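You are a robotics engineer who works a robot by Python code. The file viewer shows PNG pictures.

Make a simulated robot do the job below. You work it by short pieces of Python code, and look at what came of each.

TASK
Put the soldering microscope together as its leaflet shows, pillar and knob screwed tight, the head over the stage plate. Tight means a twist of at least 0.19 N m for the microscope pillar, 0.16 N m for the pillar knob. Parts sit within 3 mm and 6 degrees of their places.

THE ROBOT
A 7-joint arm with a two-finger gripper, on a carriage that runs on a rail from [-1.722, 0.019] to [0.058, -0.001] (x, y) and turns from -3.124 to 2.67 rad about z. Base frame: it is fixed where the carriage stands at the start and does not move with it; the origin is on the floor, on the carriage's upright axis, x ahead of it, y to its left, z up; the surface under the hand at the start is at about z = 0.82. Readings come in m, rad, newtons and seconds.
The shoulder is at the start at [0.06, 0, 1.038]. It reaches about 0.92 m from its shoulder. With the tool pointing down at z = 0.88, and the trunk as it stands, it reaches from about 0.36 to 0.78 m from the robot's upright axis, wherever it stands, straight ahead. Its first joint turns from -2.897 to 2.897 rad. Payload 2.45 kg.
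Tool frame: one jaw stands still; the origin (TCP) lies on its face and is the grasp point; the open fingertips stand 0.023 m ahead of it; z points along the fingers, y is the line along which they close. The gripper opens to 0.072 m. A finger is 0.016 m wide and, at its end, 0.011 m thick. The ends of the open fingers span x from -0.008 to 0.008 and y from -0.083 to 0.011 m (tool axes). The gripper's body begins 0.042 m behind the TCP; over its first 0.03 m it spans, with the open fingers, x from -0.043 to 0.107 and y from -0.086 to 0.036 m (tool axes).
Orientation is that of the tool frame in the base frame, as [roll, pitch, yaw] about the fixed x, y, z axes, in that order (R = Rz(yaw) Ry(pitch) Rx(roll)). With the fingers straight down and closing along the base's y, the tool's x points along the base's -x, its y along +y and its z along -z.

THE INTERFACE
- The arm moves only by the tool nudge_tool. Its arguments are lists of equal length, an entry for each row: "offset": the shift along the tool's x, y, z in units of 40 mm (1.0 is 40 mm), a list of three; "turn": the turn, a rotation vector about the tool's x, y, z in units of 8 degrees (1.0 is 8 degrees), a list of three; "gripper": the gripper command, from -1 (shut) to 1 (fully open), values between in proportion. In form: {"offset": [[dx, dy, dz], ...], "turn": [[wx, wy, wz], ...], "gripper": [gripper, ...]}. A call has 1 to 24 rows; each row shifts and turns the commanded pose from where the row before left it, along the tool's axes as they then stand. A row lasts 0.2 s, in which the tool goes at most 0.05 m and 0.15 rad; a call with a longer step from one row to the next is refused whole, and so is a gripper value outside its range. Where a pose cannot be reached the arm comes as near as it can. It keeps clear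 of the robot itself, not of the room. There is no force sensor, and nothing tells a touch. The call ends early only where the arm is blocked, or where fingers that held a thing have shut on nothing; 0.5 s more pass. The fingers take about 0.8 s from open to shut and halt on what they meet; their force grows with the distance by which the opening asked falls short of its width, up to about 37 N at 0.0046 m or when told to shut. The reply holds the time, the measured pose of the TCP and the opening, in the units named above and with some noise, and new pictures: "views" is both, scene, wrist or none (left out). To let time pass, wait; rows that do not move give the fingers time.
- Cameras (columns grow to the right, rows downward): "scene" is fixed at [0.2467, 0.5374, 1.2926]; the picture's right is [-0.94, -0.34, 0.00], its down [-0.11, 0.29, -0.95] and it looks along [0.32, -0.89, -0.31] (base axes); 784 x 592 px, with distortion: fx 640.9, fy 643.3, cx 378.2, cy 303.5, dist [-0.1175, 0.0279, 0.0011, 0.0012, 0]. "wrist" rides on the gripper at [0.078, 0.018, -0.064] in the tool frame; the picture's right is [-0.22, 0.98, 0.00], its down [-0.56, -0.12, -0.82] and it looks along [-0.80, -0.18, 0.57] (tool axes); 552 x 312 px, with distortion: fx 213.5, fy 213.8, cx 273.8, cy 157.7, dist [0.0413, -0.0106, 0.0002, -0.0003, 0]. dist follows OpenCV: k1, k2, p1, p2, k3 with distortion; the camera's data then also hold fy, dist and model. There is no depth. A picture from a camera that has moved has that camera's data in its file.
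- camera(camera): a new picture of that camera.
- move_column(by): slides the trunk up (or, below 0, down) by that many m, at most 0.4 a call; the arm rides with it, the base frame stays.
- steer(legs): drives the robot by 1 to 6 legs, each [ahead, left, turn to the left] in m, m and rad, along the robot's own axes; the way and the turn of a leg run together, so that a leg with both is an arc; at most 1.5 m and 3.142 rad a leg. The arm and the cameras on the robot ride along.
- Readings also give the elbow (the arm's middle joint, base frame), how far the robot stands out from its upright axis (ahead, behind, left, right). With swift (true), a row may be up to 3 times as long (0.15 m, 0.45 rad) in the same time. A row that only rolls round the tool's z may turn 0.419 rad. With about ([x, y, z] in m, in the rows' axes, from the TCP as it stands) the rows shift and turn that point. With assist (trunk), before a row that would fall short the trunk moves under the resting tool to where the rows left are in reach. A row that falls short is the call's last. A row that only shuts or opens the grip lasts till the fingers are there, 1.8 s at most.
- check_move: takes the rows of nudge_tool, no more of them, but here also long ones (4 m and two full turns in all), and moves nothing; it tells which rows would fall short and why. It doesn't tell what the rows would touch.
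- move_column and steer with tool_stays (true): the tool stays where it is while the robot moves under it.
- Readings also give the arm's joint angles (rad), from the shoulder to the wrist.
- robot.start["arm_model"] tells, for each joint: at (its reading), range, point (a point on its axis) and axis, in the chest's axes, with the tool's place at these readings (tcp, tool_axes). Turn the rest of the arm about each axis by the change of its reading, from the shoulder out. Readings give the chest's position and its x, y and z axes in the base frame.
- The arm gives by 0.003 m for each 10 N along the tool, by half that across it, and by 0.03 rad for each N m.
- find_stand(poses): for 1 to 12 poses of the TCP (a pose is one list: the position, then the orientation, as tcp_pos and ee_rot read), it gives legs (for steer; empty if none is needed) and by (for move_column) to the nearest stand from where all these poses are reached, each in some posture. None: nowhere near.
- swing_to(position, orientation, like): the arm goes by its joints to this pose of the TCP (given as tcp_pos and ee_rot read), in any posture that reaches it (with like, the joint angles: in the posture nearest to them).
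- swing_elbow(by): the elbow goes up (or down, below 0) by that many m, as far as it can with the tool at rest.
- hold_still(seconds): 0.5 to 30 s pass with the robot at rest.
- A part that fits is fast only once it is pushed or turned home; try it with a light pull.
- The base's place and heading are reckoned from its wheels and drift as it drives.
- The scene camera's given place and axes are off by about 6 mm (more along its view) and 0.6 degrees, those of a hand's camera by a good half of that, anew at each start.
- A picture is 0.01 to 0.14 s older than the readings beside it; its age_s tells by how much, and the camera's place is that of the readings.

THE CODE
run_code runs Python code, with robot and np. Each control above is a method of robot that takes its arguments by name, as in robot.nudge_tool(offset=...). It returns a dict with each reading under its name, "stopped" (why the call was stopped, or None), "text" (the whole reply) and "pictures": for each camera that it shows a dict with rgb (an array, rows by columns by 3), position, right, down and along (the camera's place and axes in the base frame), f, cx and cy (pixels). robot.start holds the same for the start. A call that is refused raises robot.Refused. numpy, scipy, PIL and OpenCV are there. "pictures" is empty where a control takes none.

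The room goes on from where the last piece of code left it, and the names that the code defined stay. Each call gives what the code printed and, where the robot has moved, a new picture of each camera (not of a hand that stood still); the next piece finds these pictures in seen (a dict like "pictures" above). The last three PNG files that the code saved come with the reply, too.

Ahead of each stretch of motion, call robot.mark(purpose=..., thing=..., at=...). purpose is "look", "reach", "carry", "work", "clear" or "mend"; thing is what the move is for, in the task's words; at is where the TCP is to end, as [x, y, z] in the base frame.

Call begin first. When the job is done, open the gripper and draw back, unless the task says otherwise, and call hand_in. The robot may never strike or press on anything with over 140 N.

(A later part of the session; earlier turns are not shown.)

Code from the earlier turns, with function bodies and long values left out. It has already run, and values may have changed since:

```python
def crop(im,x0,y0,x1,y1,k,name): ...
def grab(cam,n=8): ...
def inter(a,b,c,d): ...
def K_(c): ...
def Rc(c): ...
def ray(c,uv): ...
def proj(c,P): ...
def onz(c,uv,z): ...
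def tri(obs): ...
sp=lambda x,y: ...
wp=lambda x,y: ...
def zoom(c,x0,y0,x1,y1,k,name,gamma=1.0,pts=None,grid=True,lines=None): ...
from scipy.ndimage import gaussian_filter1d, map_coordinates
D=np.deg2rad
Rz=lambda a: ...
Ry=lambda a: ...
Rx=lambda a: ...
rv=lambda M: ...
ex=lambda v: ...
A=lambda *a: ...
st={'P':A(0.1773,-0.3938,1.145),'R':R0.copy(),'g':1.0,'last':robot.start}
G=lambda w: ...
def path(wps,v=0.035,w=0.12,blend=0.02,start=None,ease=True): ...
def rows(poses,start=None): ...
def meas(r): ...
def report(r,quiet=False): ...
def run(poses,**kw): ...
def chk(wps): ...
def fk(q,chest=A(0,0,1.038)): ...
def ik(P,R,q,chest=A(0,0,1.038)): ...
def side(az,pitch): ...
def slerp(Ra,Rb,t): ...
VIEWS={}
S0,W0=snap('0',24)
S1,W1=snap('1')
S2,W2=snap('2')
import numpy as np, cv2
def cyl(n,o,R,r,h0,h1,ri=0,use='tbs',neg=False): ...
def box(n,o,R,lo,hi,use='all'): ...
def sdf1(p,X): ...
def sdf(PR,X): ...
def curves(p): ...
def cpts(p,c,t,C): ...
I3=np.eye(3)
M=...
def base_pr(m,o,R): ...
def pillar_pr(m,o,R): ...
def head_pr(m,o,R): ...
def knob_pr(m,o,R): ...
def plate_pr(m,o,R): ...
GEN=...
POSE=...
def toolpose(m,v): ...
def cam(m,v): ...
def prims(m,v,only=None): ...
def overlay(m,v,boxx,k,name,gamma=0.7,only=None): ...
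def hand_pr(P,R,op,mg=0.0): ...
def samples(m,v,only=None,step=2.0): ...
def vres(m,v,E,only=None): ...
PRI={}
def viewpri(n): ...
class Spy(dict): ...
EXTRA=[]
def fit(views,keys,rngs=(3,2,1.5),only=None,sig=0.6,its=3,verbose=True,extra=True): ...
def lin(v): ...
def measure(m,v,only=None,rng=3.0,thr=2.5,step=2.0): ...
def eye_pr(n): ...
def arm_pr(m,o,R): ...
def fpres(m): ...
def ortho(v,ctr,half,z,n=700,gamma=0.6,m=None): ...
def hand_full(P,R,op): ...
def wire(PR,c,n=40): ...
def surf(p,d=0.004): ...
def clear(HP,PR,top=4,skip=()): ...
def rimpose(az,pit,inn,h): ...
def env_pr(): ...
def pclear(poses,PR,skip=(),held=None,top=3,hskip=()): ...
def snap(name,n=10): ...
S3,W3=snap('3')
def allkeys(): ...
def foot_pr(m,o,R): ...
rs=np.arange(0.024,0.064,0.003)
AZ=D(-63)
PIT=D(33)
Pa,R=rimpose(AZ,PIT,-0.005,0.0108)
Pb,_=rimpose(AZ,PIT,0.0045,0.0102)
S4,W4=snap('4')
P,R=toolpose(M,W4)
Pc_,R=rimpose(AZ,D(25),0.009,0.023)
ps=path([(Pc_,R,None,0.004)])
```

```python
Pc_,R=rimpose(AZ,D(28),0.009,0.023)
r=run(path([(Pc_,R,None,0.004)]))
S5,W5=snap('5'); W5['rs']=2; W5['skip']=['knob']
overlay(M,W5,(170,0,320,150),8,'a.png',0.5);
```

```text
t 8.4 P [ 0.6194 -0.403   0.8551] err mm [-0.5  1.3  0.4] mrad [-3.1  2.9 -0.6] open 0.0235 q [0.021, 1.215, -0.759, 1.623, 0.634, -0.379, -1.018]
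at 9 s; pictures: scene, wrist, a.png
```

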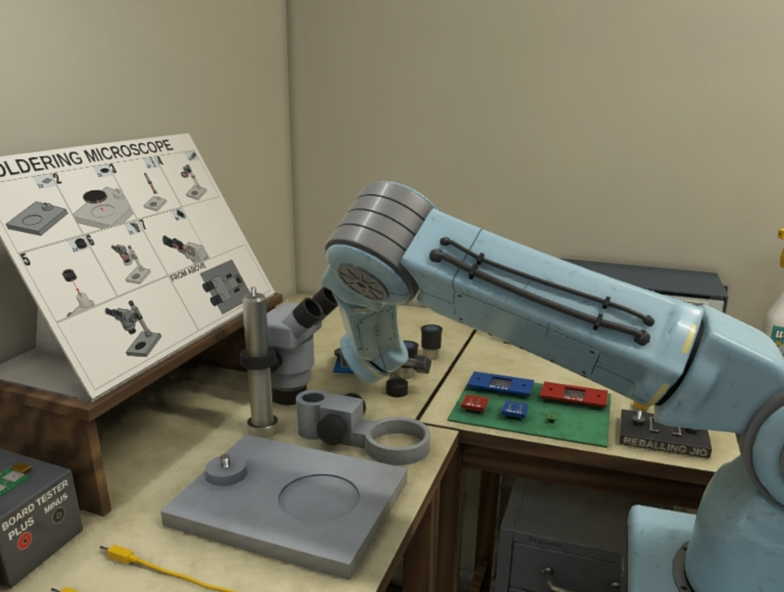

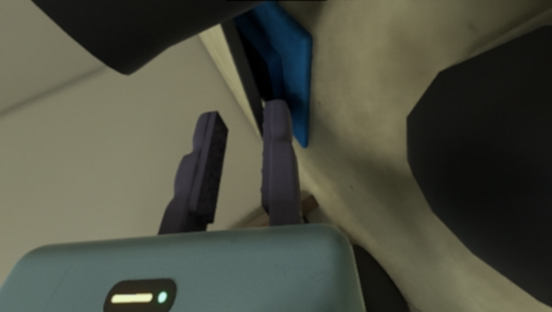

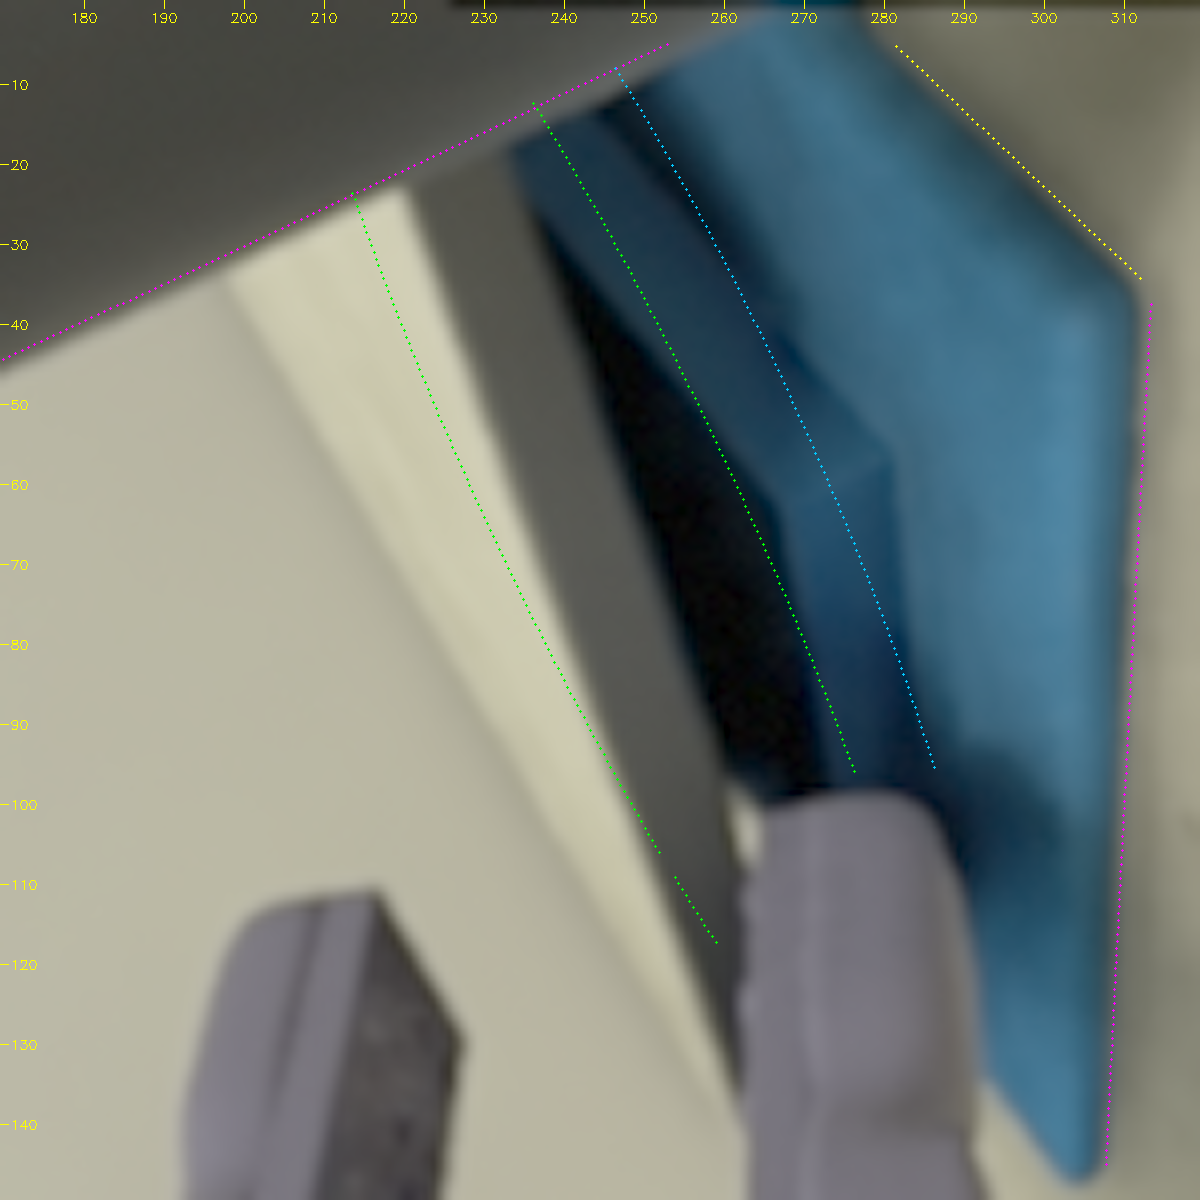

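```python
def freepose(tag,o,R,frame='world'):
    "free 6-dof pose; frame world or tool"
    for i in range(6): M['%s_%d'%(tag,i)]=0.; PRI['%s_%d'%(tag,i)]=(0,0.01 if i<3 else 0.1)
    o=np.array(o,float)
    def f(m,T):
        d=A(*[m['%s_%d'%(tag,i)] for i in range(6)]); p=o+d[:3]; r=ex(d[3:])@R
        return (p,r) if frame=='world' else (T[0]+T[1]@p,T[1]@r)
    return f,['%s_%d'%(tag,i) for i in range(6)]
fw=A(np.cos(AZ),np.sin(AZ),0); lat=A(-fw[1],fw[0],0)
f,ks=freepose('pl5',A(M['dx'],M['dy'],M['zt']+0.018+0.0055)+0.005*fw,ex(lat*D(9)))
W5['pose']['plate']=f
fit(['w5'],viewpri('5'),rngs=(2,1.5,1.2),verbose='all',only=['foot','e1','head'])
fit(['w5'],ks,rngs=(4,3,2,1.5),verbose='all',only=['plate'])
c=cam(M,W5)
for uv,z in [((281,57),0.003),((281,57),0.004),((281,57),0.005),((267,62),0.013),((272,98),0.013),((238,27),0.013)]:
    print(uv,z,np.round(Rz(M['fyaw']).T@(onz(c,uv,M['zt']+z)-A(M['fx'],M['fy'],M['zt']))*1e3,1))
T=toolpose(M,W5);o,Rp=f(M,T);print(T[1].T@(o-T[0]),T[1].T@Rp[:,2],o,Rp[:,2])
overlay(M,W5,(170,0,320,150),8,'a.png',0.4);
```

```text
w5 n236 med0.18
v5_0=0.3(0.1) v5_1=-0.0(0.1) v5_2=0.9(0.1) v5_3=-0.1(1.1) v5_4=0.1(1.2) v5_5=-0.9(1.4)
w5 n158 med0.07
pl5_0=-14.7(4.3) pl5_1=10.3(7.1) pl5_2=1.5(1.1) pl5_3=43.9(7.1) pl5_4=-14.3(16.3) pl5_5=-3.4(98.5)
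(281, 57) 0.003 [-22.   22.4   3. ]
(281, 57) 0.004 [-23.9  24.4   4. ]
(281, 57) 0.005 [-25.8  26.4   5. ]
(267, 62) 0.013 [-27.8  27.2  13. ]
(272, 98) 0.013 [ 0.2 24.7 13. ]
(238, 27) 0.013 [-27.3  -5.5  13. ]
[ 0.0077 -0.016   0.047 ] [ 0.0335 -0.9553 -0.2936] [ 0.6343 -0.451   0.8458] [ 0.0564 -0.1828  0.9815]
at 9 s; pictures: a.png
```

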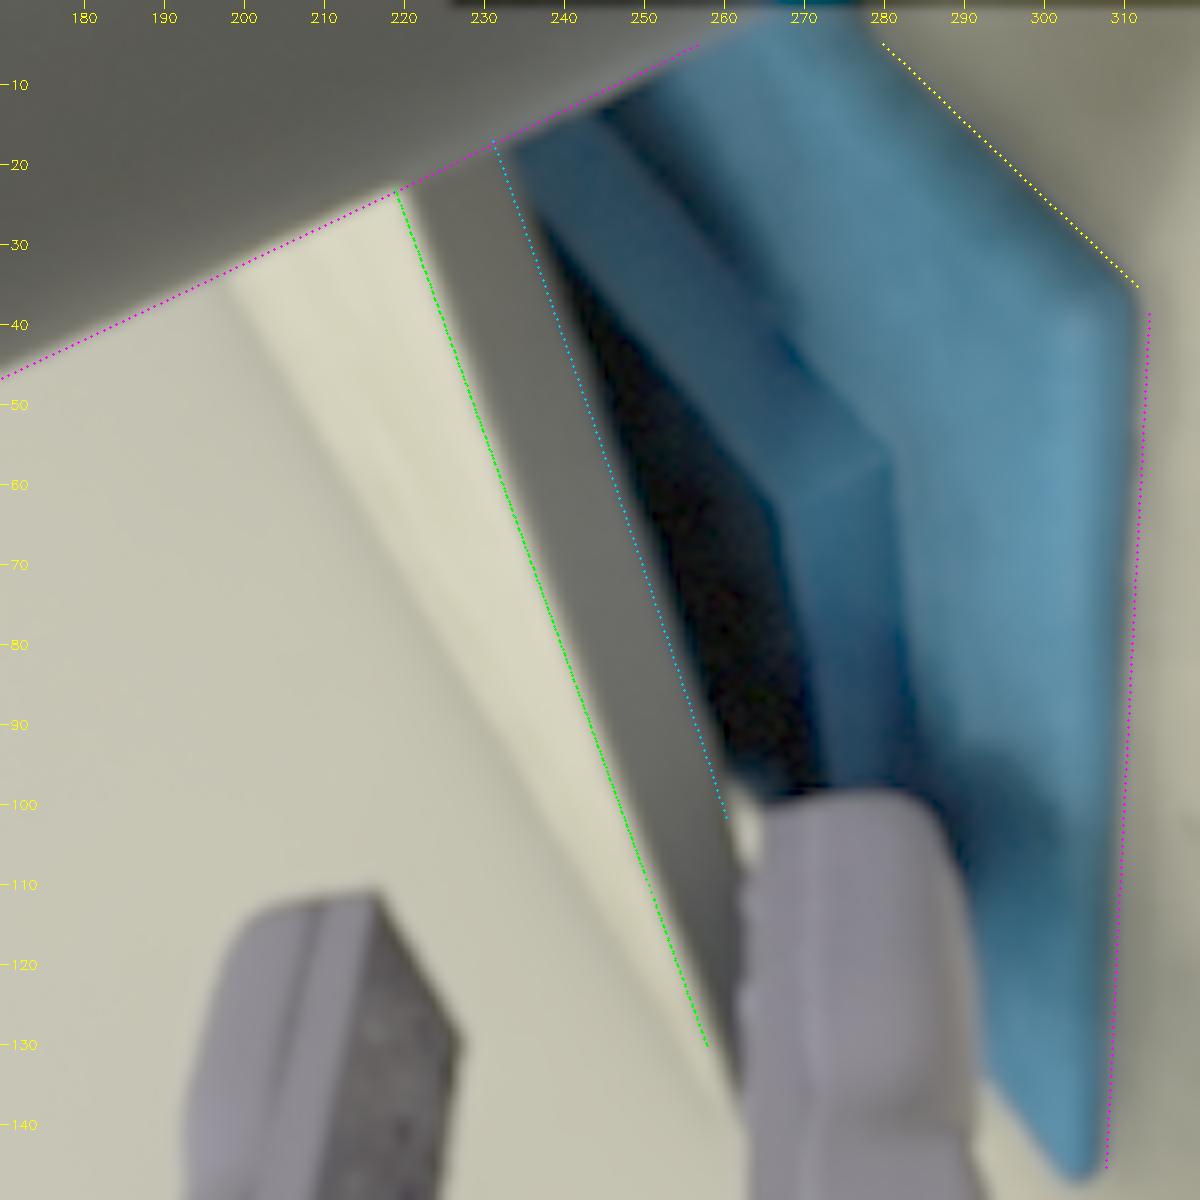

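```python
Pd,R=rimpose(AZ,D(24),0.017,0.036)
ps=path([(Pd,R,G(0.013),0.004)])+[(Pd,R,-1.0)]
r=run(ps)
S6,W6=snap('6'); W6['rs']=2; W6['skip']=['knob']
zoom(W6,170,0,350,170,7,'a.png',0.5);
```

```text
t 10.4 P [ 0.6235 -0.4107  0.8661] err mm [ 0.3  0.1 -0.1] mrad [-5.1  1.9 -3.6] open 0.006 q [0.0, 1.241, -0.806, 1.616, 0.681, -0.426, -0.998]
at 10 s; pictures: scene, wrist, a.png
```

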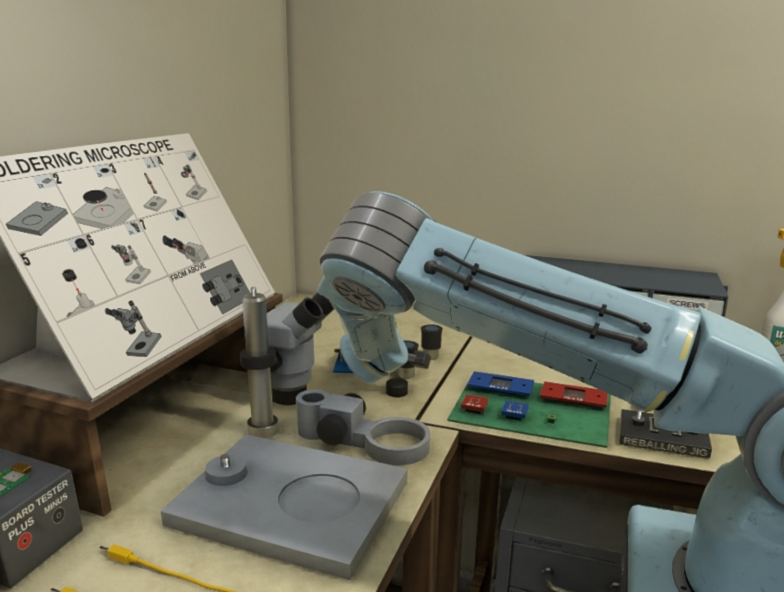

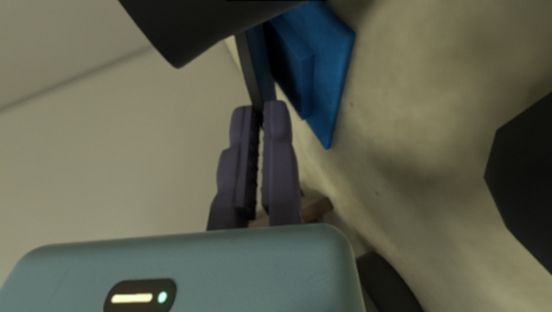

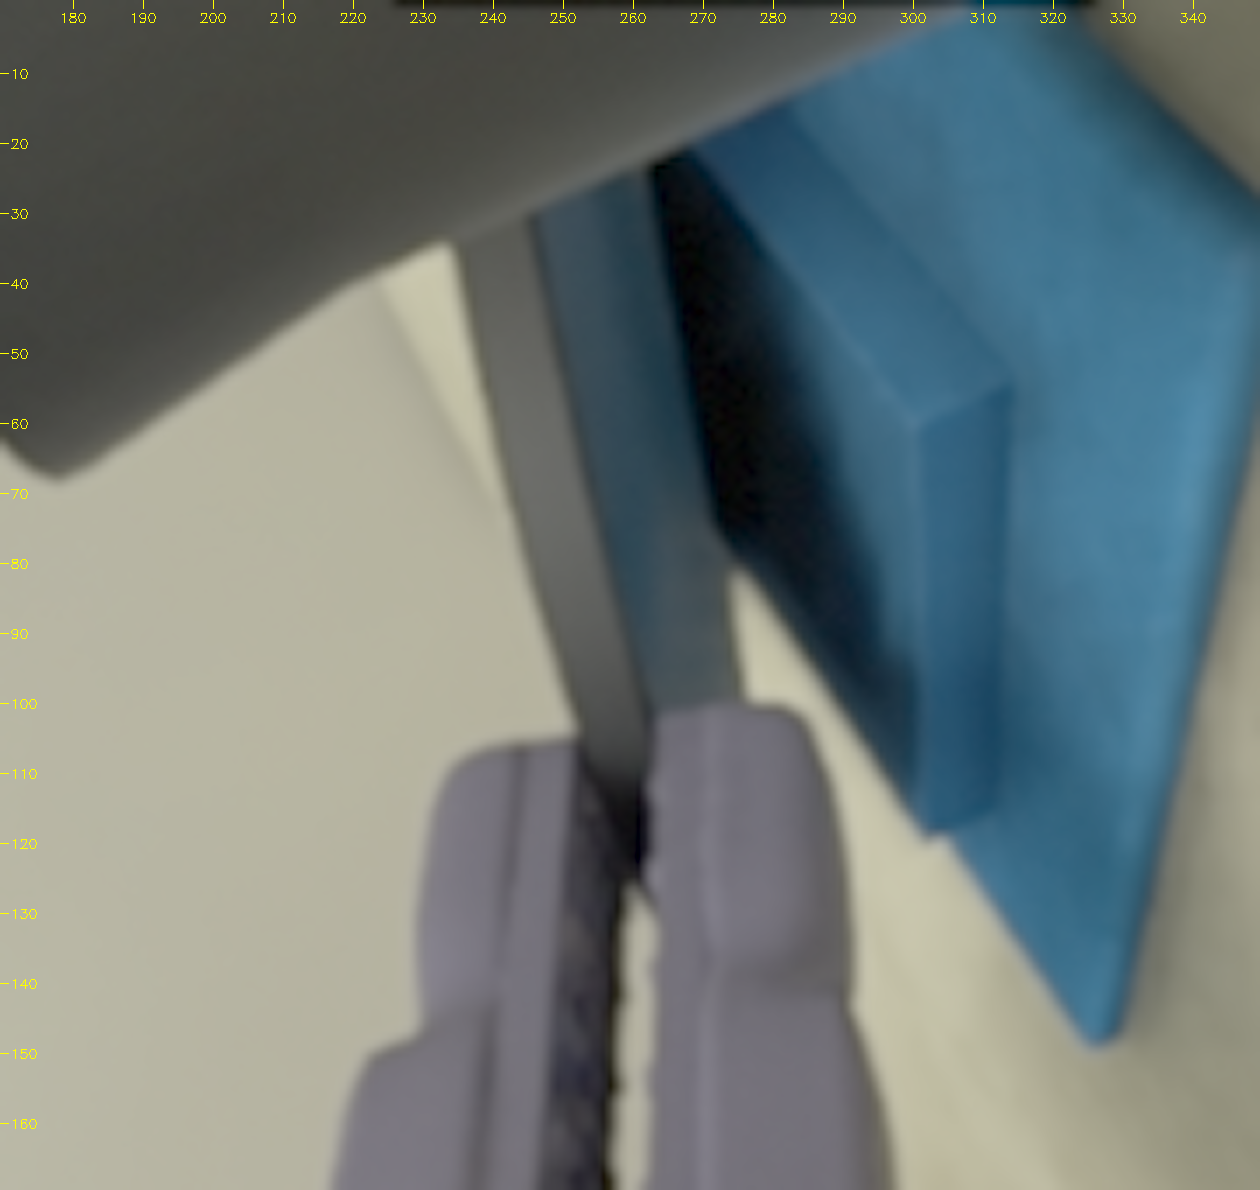

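```python
Rpt=np.c_[A(1,0,0),A(0,0,1),A(0,-1,0)]
f,ks=freepose('pl6',A(0,-0.008,0.023+0.0475-0.004),Rx(D(4))@Rpt,'tool')
W6['pose']['plate']=f
fit(['w6'],viewpri('6'),rngs=(2,1.5,1.2),verbose='all',only=['foot','e1','head'])
fit(['w6'],ks,rngs=(5,4,3,2,1.5),verbose='all',only=['plate'])
T=toolpose(M,W6);o,Rp=f(M,T);print(T[1].T@(o-T[0]),T[1].T@Rp[:,2],o,Rp[:,2])
overlay(M,W6,(170,0,350,170),7,'a.png',0.4);
```

```text
w6 n219 med0.24
v6_0=0.3(0.1) v6_1=1.0(0.1) v6_2=1.1(0.1) v6_3=1.6(1.1) v6_4=0.0(1.1) v6_5=0.0(1.3)
w6 n108 med0.08
pl6_0=1.1(3.7) pl6_1=0.8(0.5) pl6_2=-6.0(3.3) pl6_3=-12.3(13.0) pl6_4=0.5(99.8) pl6_5=-7.2(14.8)
[ 0.0011 -0.0072  0.0605] [-0.0073 -0.9983 -0.0575] [ 0.6472 -0.4633  0.8468] [ 0.166  -0.3095  0.9363]
at 10 s; pictures: a.png
```

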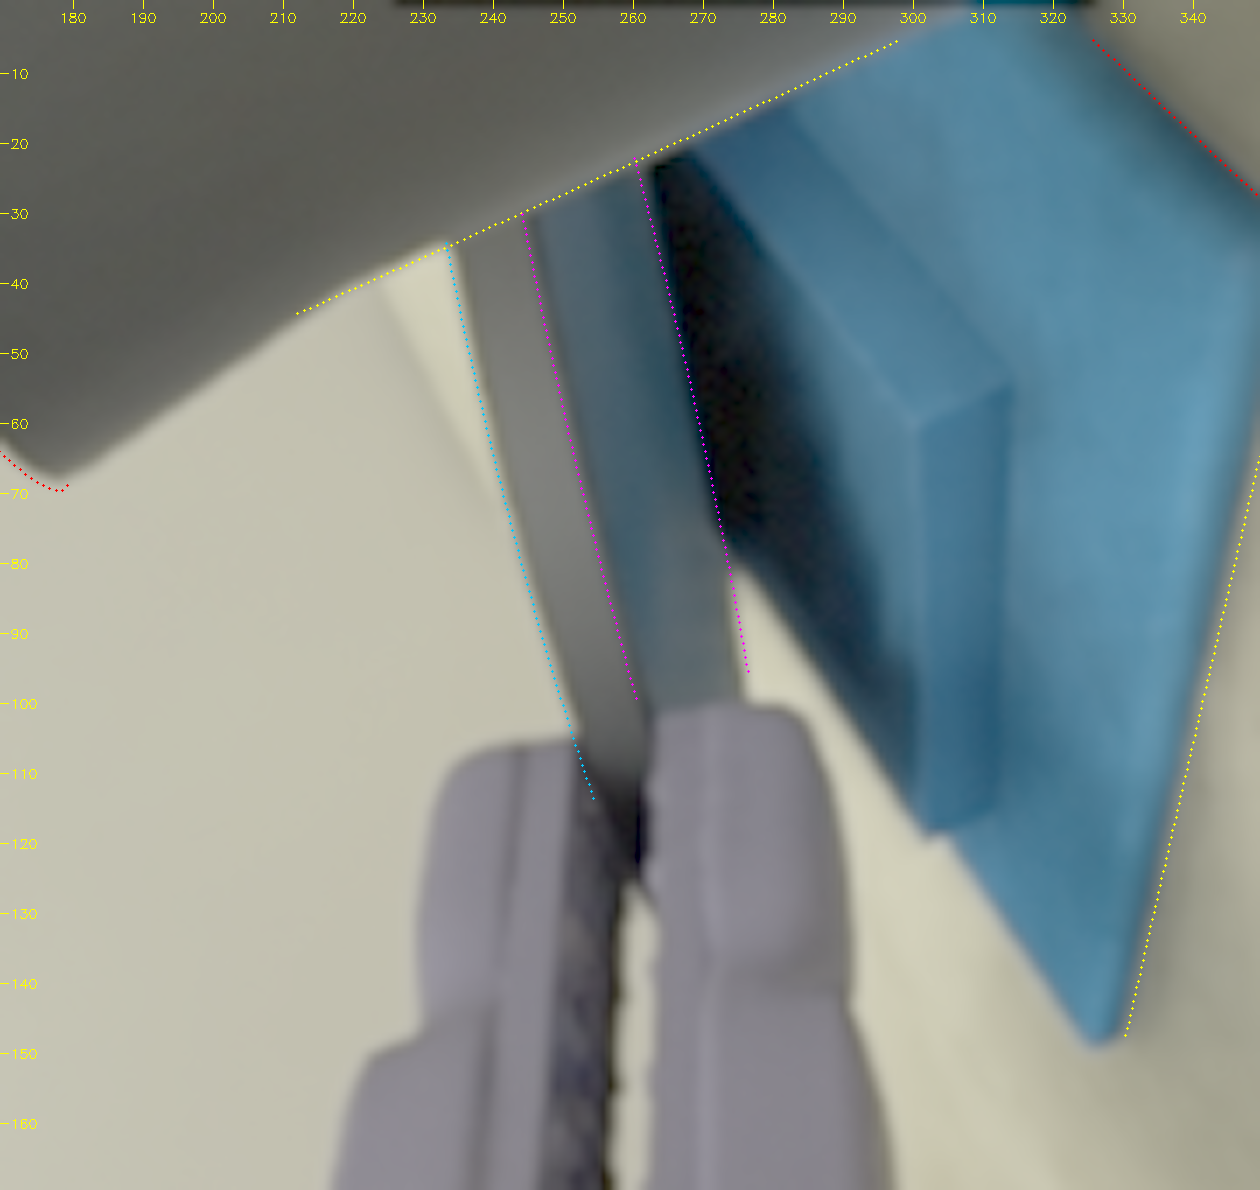

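```python
POSE['plate']=f
def heldf(part):
    return lambda P,R:GEN[part](M,*POSE[part](M,(P,R)))
def world(skip=()):
    L=[]
    for k,f_ in POSE.items():
        if k in skip or f_ is None: continue
        for p in GEN[k](M,*f_(M,(st['P'],st['R']))): p['part']=k; L.append(p)
    return L+env_pr()
def tipP(tip,R): return np.array(tip)-0.023*R[:,2]
tip=st['P']+0.023*st['R'][:,2]; print(tip)
Ra=side(D(-55),D(38)); Pa=tipP(tip+A(0,-0.008,0.04),Ra)
pclear(path([(Pa,Ra,None,0.01)]),world(['plate']),held=heldf('plate'),top=4)
rec=A(M['bx'],M['by'],M['zt']+M['bh'])+Rz(M['byaw'])@A(M['rx'],0,0); print(rec)
def simq(ps,q=None,chest=None):
    q=np.array(st['last']['joint angles']) if q is None else q; ch=np.array(st['last']['chest position']) if chest is None else chest; Q=[]
    for P,R,g in ps:
        q,e=ik(P,R,q,ch); Q.append(np.r_[q,e])
    return np.array(Q)
for az in (-45,-20,0):
    Rb=side(D(az),D(40)); u=A(np.cos(D(az)),np.sin(D(az)),0)
    wps=[(Pa,Ra,None),(A(0.52,-0.36,0.99),side(D(-45),D(45)),None),(tipP(rec-0.03*u+A(0,0,.1),Rb),Rb,None),(tipP(rec-0.05*u+A(0,0,.01),Rb),Rb,None)]
    chk(wps); print(simq(path(wps))[-1])
```

```text
[ 0.6327 -0.4295  0.8569]
[ 0.623 -0.411  0.869] plate-foot 6.3, plate-table 7.1, wr2-arm 15.1, cam-e1 20.5
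[ 0.623 -0.413  0.876] plate-foot 9.6, plate-table 10.4, cam-e1 17.2, wr2-head 23.2
[ 0.623 -0.416  0.884] plate-foot 13.5, plate-table 14.3, cam-e1 17.1, wr2-head 20.9
[ 0.623 -0.418  0.893] plate-foot 17.6, wr-head 18.0, plate-table 18.4, cam-e1 18.9
[ 0.623 -0.42   0.901] wr-head 15.8, flange-head 16.9, motor-head 17.5, plate-foot 21.7
[ 0.622 -0.422  0.908] flange-head 16.3, motor-head 16.6, wr-head 18.4, plate-foot 25.4
[ 0.622 -0.423  0.911] motor-head 16.7, flange-head 16.8, wr-head 20.1, plate-foot 26.7
[ 0.5317 -0.0323  0.8424]
every row is in reach
[-0.8482  0.8793 -0.626   2.3853  1.0093 -0.5466 -1.0239  0.    ]
would fall short: row 4 (row 4: joint 4 at its end (1 is at the shoulder); short by 0.058 m and 0.0 rad; the last pose is in reach with the trunk moved by 0.05 m; with assist the robot looks for a place from which the rows are in reach)
[-0.265   0.7547 -0.1449  2.5656  0.6985 -1.1453 -1.06    0.054 ]
would fall short: row 3, 4 (row 3: joint 4 at its end (1 is at the shoulder); short by 0.012 m and 0.035 rad; the last pose is in reach with the trunk moved by -0.2 m; with assist the robot looks for a place from which the rows are in reach)
[ 0.3785  0.7677  0.293   2.5656  0.3241 -1.1602 -1.5177  0.1724]
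at 10 s; pictures: scene, wrist
```

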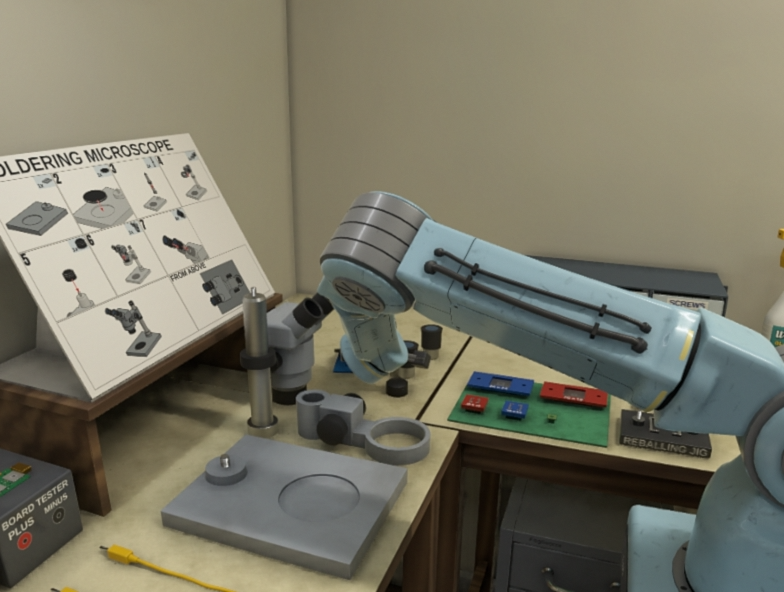

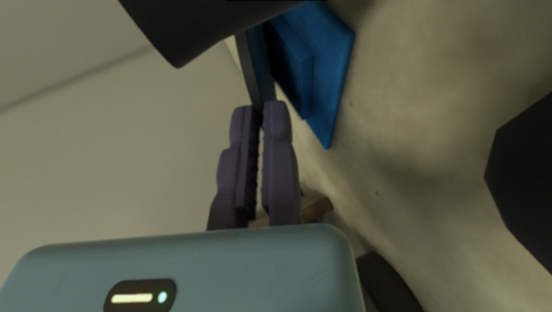

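```python
AZ2=D(-45); u2=A(np.cos(AZ2),np.sin(AZ2),0); Rb=side(AZ2,D(40))
robot.mark(purpose='carry',thing='stage plate',at=tipP(rec-0.042*u2+A(0,0,.01),Rb).tolist())
Ra=side(D(-54),D(38)); Pa=tipP(tip+A(0,-0.008,0.04),Ra)
r=run(path([(Pa,Ra,None,0.012)]))
S7,W7=snap('7'); W7['rs']=2; W7['skip']=['knob']
overlay(M,W7,(170,0,350,170),7,'a.png',0.5);
```

```text
t 12.1 P [ 0.6225 -0.4229  0.9102] err mm [ 0.4 -0.1 -0.8] mrad [-1.   3.  -1.7] open 0.006 q [0.258, 0.97, -0.501, 1.592, 0.213, -0.208, -1.124]
at 12 s; pictures: scene, wrist, a.png
```

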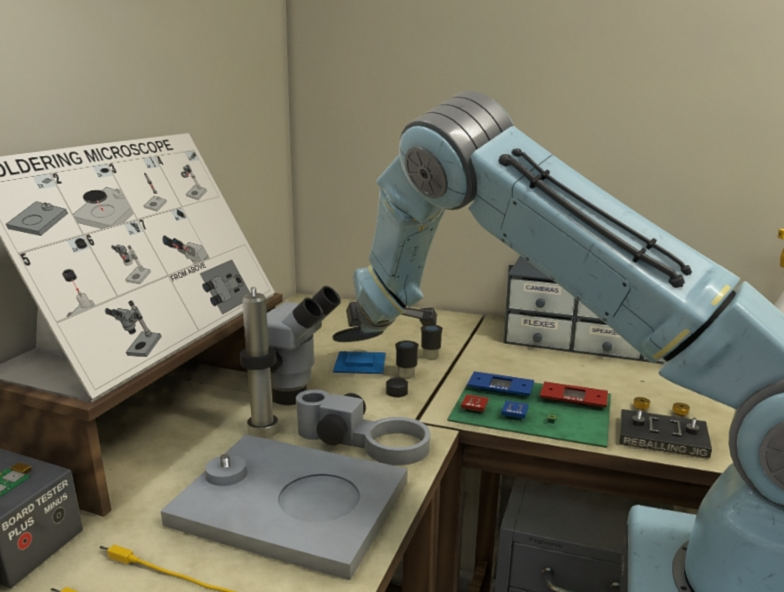

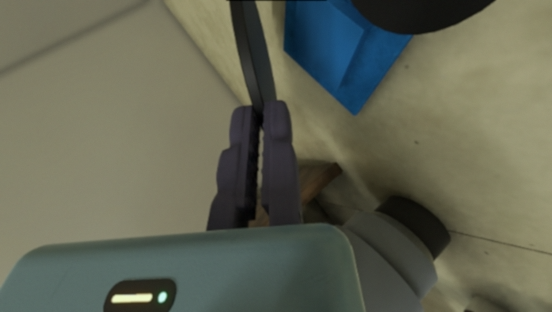

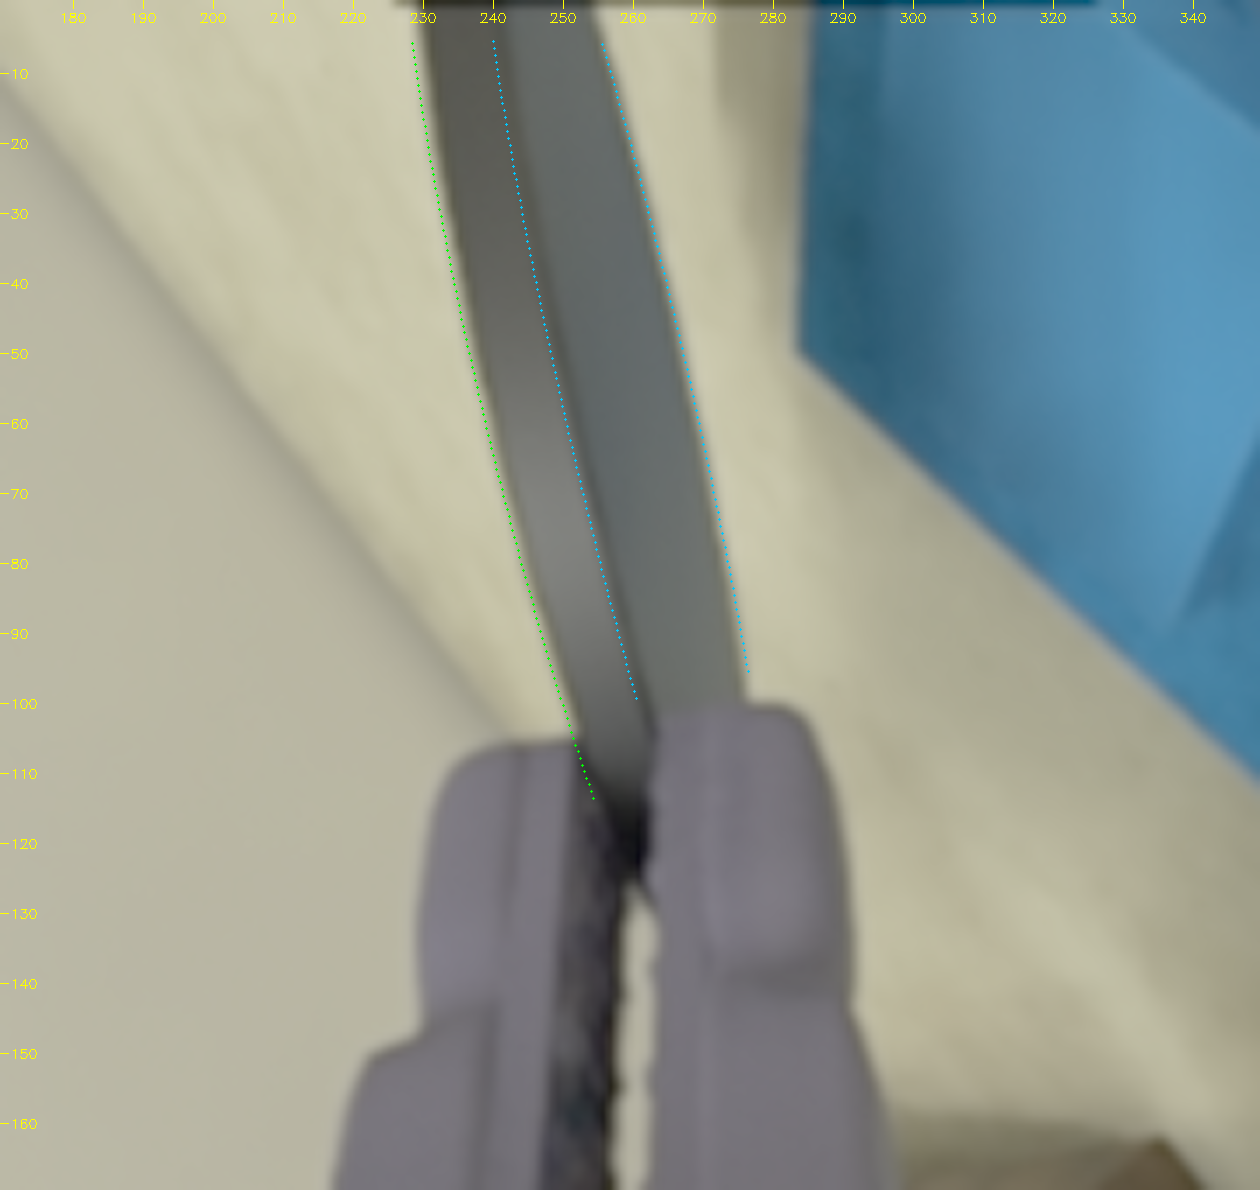

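```python
Rm_=side(D(-45),D(42))
wps=[(A(0.585,-0.405,0.975),side(D(-48),D(42)),None,0.025),(A(0.50,-0.27,1.0),Rm_,None),(A(0.482,-0.05,0.985),Rb,None),(tipP(rec-0.030*u2+A(0,0,.075),Rb),Rb,None,0.03)]
ps=path(wps,blend=0.03)
pclear(ps,world(['plate']),held=heldf('plate'),top=3); chk(wps)
```

```text
[ 0.619 -0.422  0.916] motor-head 15.9, flange-head 18.9, wr-head 25.8
[ 0.611 -0.418  0.929] motor-head 17.1, flange-head 21.9, plate-e1 31.4
[ 0.6   -0.412  0.95 ] motor-head 22.2, flange-head 34.6, body-head 35.4
[ 0.586 -0.402  0.968] motor-head 31.8, body-head 39.0, plate-e1 39.4
[ 0.57  -0.382  0.979] plate-e1 36.4, plate-head 40.3, f2b-head 48.3
[ 0.553 -0.353  0.985] plate-head 35.6, plate-e1 35.9, f2-head 47.5
[ 0.534 -0.325  0.99 ] plate-head 35.3, plate-e1 40.6, f2-head 50.2
[ 0.516 -0.296  0.995] plate-head 47.1, plate-e1 50.7, f2-head 64.9
[ 0.503 -0.265  0.998] plate-head 52.5, plate-arm 61.1, plate-e1 74.2
[ 0.497 -0.232  0.997] plate-arm 55.4, plate-head 59.3, f1-head 80.3
[ 0.494 -0.198  0.995] plate-arm 51.5, plate-head 72.2, f2-head 83.3
[ 0.491 -0.163  0.993] plate-arm 49.2, plate-base 85.0, plate-head 89.0
[ 0.488 -0.129  0.99 ] plate-arm 47.4, plate-base 81.2, f1-arm 91.3
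[ 0.486 -0.095  0.988] plate-arm 45.9, plate-base 79.3, f1-arm 89.0
[ 0.484 -0.062  0.983] plate-arm 45.4, plate-base 74.4, plate-table 95.9
[ 0.487 -0.037  0.97 ] plate-arm 51.7, plate-base 61.5, plate-table 83.1
[ 0.493 -0.016  0.95 ] plate-base 42.2, plate-table 63.7, plate-arm 64.0
[ 0.497 -0.003  0.937] plate-base 28.7, plate-table 50.2, f1-base 71.2
[0.498 0.001 0.932] plate-base 24.0, plate-table 45.6, f1-base 66.6
every row is in reach
at 12 s; pictures: scene, wrist
```

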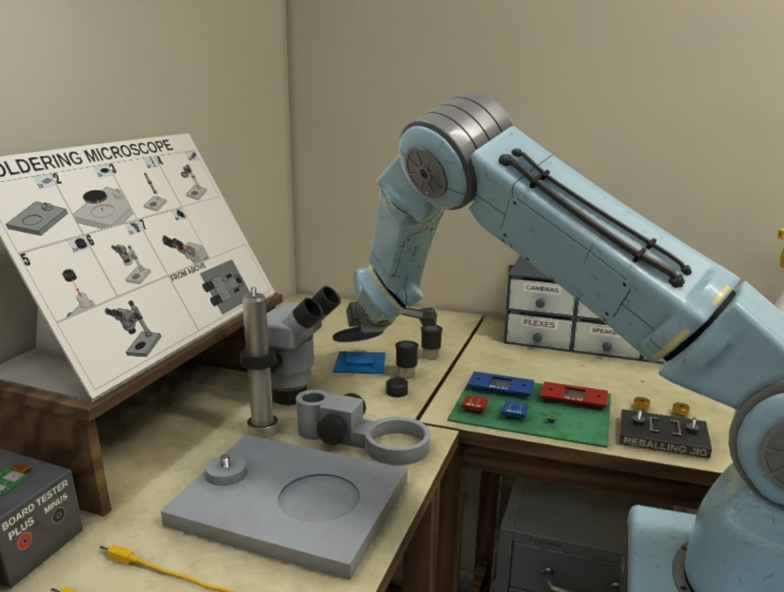

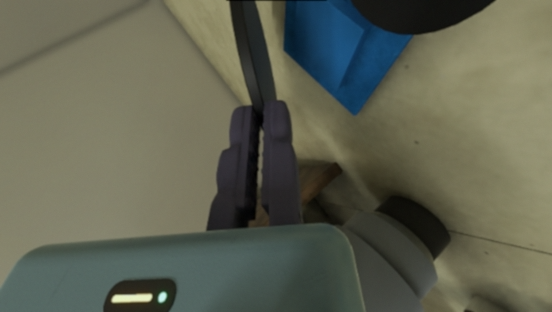

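```python
# finger edges as calibration reference (replaces the hand-picked wrist points)
def edge1(v,X,X2,c,rng=2.5):
    u=proj(c,X); tg=proj(c,X2)-u; tg/=np.linalg.norm(tg,axis=1)[:,None]; n=np.c_[-tg[:,1],tg[:,0]]
    s=np.arange(-rng-1.5,rng+1.51,0.25); Q=u[:,None,:]+s[None,:,None]*n[:,None,:]
    pr=cv2.remap(lin(v),Q[...,0].astype(np.float32),Q[...,1].astype(np.float32),cv2.INTER_LANCZOS4)
    g=np.sqrt(((gaussian_filter1d(pr,2.0,axis=1,order=1,mode='nearest'))**2).sum(2)); j=5+g[:,5:-5].argmax(1); i=np.arange(len(j))
    a,b,c_=g[i,j-1],g[i,j],g[i,j+1]; off=s[j]+0.25*np.clip(0.5*(a-c_)/np.minimum(a-2*b+c_,-1e-12),-1,1)
    return u+off[:,None]*n,n
def fsegs(m,v):
    w,z,y0=m['fw'],m['ftz'],m['fy0']
    if v['kind']=='w':
        y=-v['open']-m['fo']
        return {'mt':((w*.7,y,z),(-w*.7,y,z)),'ms':((-w,y,z-.003),(-w,y,-.02)),'mty':((w,y-.001,z),(w,y-.003,z)),'fs':((w,y0,z-.001),(w,y0,z-.004)),'fty':((w,y0+.001,z),(w,y0+.003,z))}
    return {'l':((-w,.004,z-.002),(-w,.004,z-.012)),'r':((w,.004,z-.002),(w,.004,z-.012)),'t':((-w*.6,.006,z),(w*.6,.006,z))}
FE=[]
def addfe(vn,names):
    v=VIEWS[vn];P,R=toolpose(M,v);c=cam(M,v);sg=fsegs(M,v)
    for k in names:
        a,b=map(np.array,sg[k]); t=np.linspace(0,1,3)[:,None]; X=P+(a+(b-a)*t)@R.T
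        FE.append((vn,k,t)+edge1(v,X,X+R@(b-a)*.01,c))
def feres(m):
    r=[]
    for vn,k,t,u,n in FE:
        v=VIEWS[vn];P,R=toolpose(m,v);a,b=map(np.array,fsegs(m,v)[k])
        r+=list(((proj(cam(m,v),P+(a+(b-a)*t)@R.T)-u)*n).sum(1)/0.6)
    return np.array(r)
addfe('w0',['mt','ms','mty']);addfe('w1',['mt','ms','mty']);addfe('w2',['mt','ms','mty','fs','fty']);addfe('w3',['mt','ms','mty']);addfe('s0',['l','r','t']);addfe('s1',['l','r','t'])
EXTRA[:]=[feres]
S7['mask']=[(345,0,784,332),(352,0,784,337)]
for v in (W4,W5,W6): v['skip']=['knob','plate']
fit(['s0','w0','w1','w2','w3','w4','w6','w7','s7'],allkeys(),rngs=(3,2,1.5,1.2))
print(np.round(feres(M).reshape(-1,3).mean(1)*.6,1))
overlay(M,S7,(320,300,420,385),12,'a.png',0.8)
print(f(M,(np.zeros(3),I3)))
```

```text
s0 n1767 med0.13; w0 n905 med0.12; w1 n1493 med0.15; w2 n917 med0.24; w3 n326 med0.18; w4 n215 med0.12; w6 n215 med0.16; w7 n487 med0.11; s7 n1687 med0.13; x n60 med0.31
zt=821.0(0.4) bx=571.5(0.6) by=-32.5(0.6) byaw=-10.5(1.3) bl=119.5(0.2) bw=94.5(0.1) bh=21.5(0.1) sx=89.0(0.2) bossr=25.7(0.1) bossh=13.2(0.1) rx=-40.1(0.1) rr=48.5(0.1) px=691.8(0.6) py=-178.8(0.5) pfr=22.8(0.2) pfh=16.8(0.2) pr=16.0(0.1) pcr=25.4(0.2) pc0=109.7(0.2) pc1=130.0(0.3) ax=619.5(0.5) ay=-204.8(0.4) ayaw=-10.8(1.5) asr=24.8(0.1) asi=16.3(0.2) ah=55.3(0.1) ab0=-69.3(0.2) abw=20.8(0.1) abh=54.9(0.1) anw=19.6(0.2) anh=23.1(0.2) arx=-129.7(0.2) aro=45.7(0.1) ari=38.5(0.1) arh=23.5(0.1) akx=-44.7(0.2) akz=29.8(0.1) akr=20.8(0.1) akw=42.1(0.2) hx=705.0(0.5) hy=-288.8(0.4) hyaw=-13.7(2.4) h0r=28.5(0.1) h0=35.5(0.2) h1r=38.0(0.2) h1=61.5(0.2) h2r=43.0(0.2) tx=-65.5(0.3) ty=32.1(0.1) tz=173.0(0.2) ta=778.7(7.8) tr=18.9(0.1) tl=25.3(0.3) hkz=90.1(0.6) hkr=17.4(0.7) hkw=52.9(0.4) hkx=-4.5(0.8) kx=545.6(0.4) ky=-367.2(0.3) kr=18.6(0.1) kh=17.6(0.2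) e1x=551.0(0.4) e1y=-436.7(0.3) e2x=532.6(0.4) e2y=-529.9(0.4) ebr=14.9(0.2) ebh=21.7(0.2) er=19.0(0.1) eh=57.4(0.2) etr=20.6(0.1) elr=15.5(0.2) dx=646.3(0.6) dy=-457.0(0.4) dz=18.1(0.2) dr=47.7(0.2) dt=5.0(0.1) fx=647.0(4.2) fy=-457.6(4.2) fyaw=277.2(3.2) fa=44.9(4.2) fb=45.1(4.2) s0=-1.6(1.3) s1=9.5(1.4) s2=7.0(0.8) s3=9.1(0.5) s4=3.0(0.5) s5=0.8(1.3) w0=-1.0(0.2) w1=3.9(0.4) w2=1.4(0.4) w3=-0.5(0.9) w4=-6.7(1.1) w5=-1.0(1.1) elh=60.3(0.2) ak0=27.3(0.2) fo=2.7(0.4) fw=7.8(0.1) ftz=23.1(0.3) fy0=-0.6(0.4) pl5_0=0.0(10.0) pl5_1=0.0(10.0) pl5_2=0.0(10.0) pl5_3=0.0(100.0) pl5_4=0.0(100.0) pl5_5=0.0(100.0) pl6_0=0.2(0.6) pl6_1=-0.2(0.5) pl6_2=-1.6(1.9) pl6_3=-23.9(2.8) pl6_4=0.1(99.8) pl6_5=-1.3(7.1)
[ 1.4 -0.2  1.5  0.1 -0.1  0.1 -0.3 -0.1  0.  -0.2  0.  -0.  -0.1  0.   0.4 -0.6  0.3  0.1 -1.1 -0.7]
(array([ 0.0002, -0.0082,  0.0649]), array([[ 1.    ,  0.    , -0.0014],
       [-0.0014, -0.0459, -0.9989],
       [-0.0001,  0.9989, -0.0459]]))
at 12 s; pictures: a.png
```

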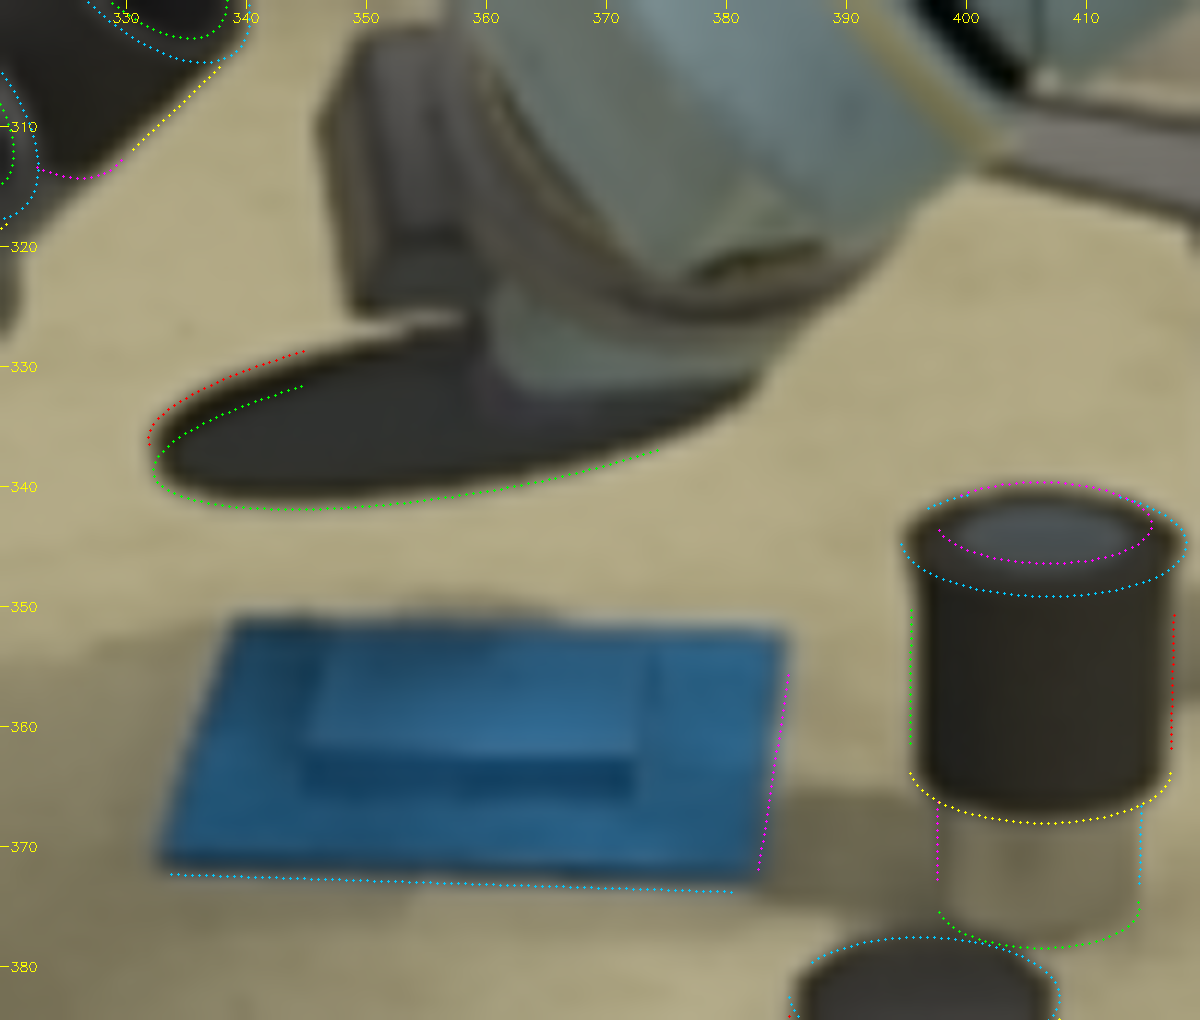

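```python
rec=A(M['bx'],M['by'],M['zt']+M['bh'])+Rz(M['byaw'])@A(M['rx'],0,0)
AZ2=D(-50); u2=A(np.cos(AZ2),np.sin(AZ2),0); Rb=side(AZ2,D(32))
wps=[(A(0.585,-0.405,0.97),side(D(-49),D(38)),None,0.025),(A(0.50,-0.27,0.985),side(AZ2,D(36)),None),(A(0.487,-0.05,0.96),Rb,None),(tipP(rec-0.035*u2+A(0,0,.06),Rb),Rb,None,0.03)]
Rf=side(AZ2,D(30))
t=robot.check_move(**rows([(w[0],w[1],-1) for w in wps]+[(tipP(rec-0.052*u2+A(0,0,.01),Rf),Rf,-1)]))['text'];print(t)
if t.startswith('every'):
    r=run(path(wps,blend=0.03))
    S8,W8=snap('8'); W8['rs']=1.5
    overlay(M,W8,(150,0,552,230),3.5,'a.png',0.7);overlay(M,S8,(230,380,470,590),5,'b.png',0.7);
```

```text
every row is in reach
t 16.3 P [0.4954 0.01   0.9138] err mm [-0.9  0.3 -1. ] mrad [-2.6  5.7 -0.5] open 0.0002 q [-0.942, 0.845, -0.724, 2.342, 1.382, -0.564, -1.335]
at 16 s; pictures: scene, wrist, a.png, b.png
```

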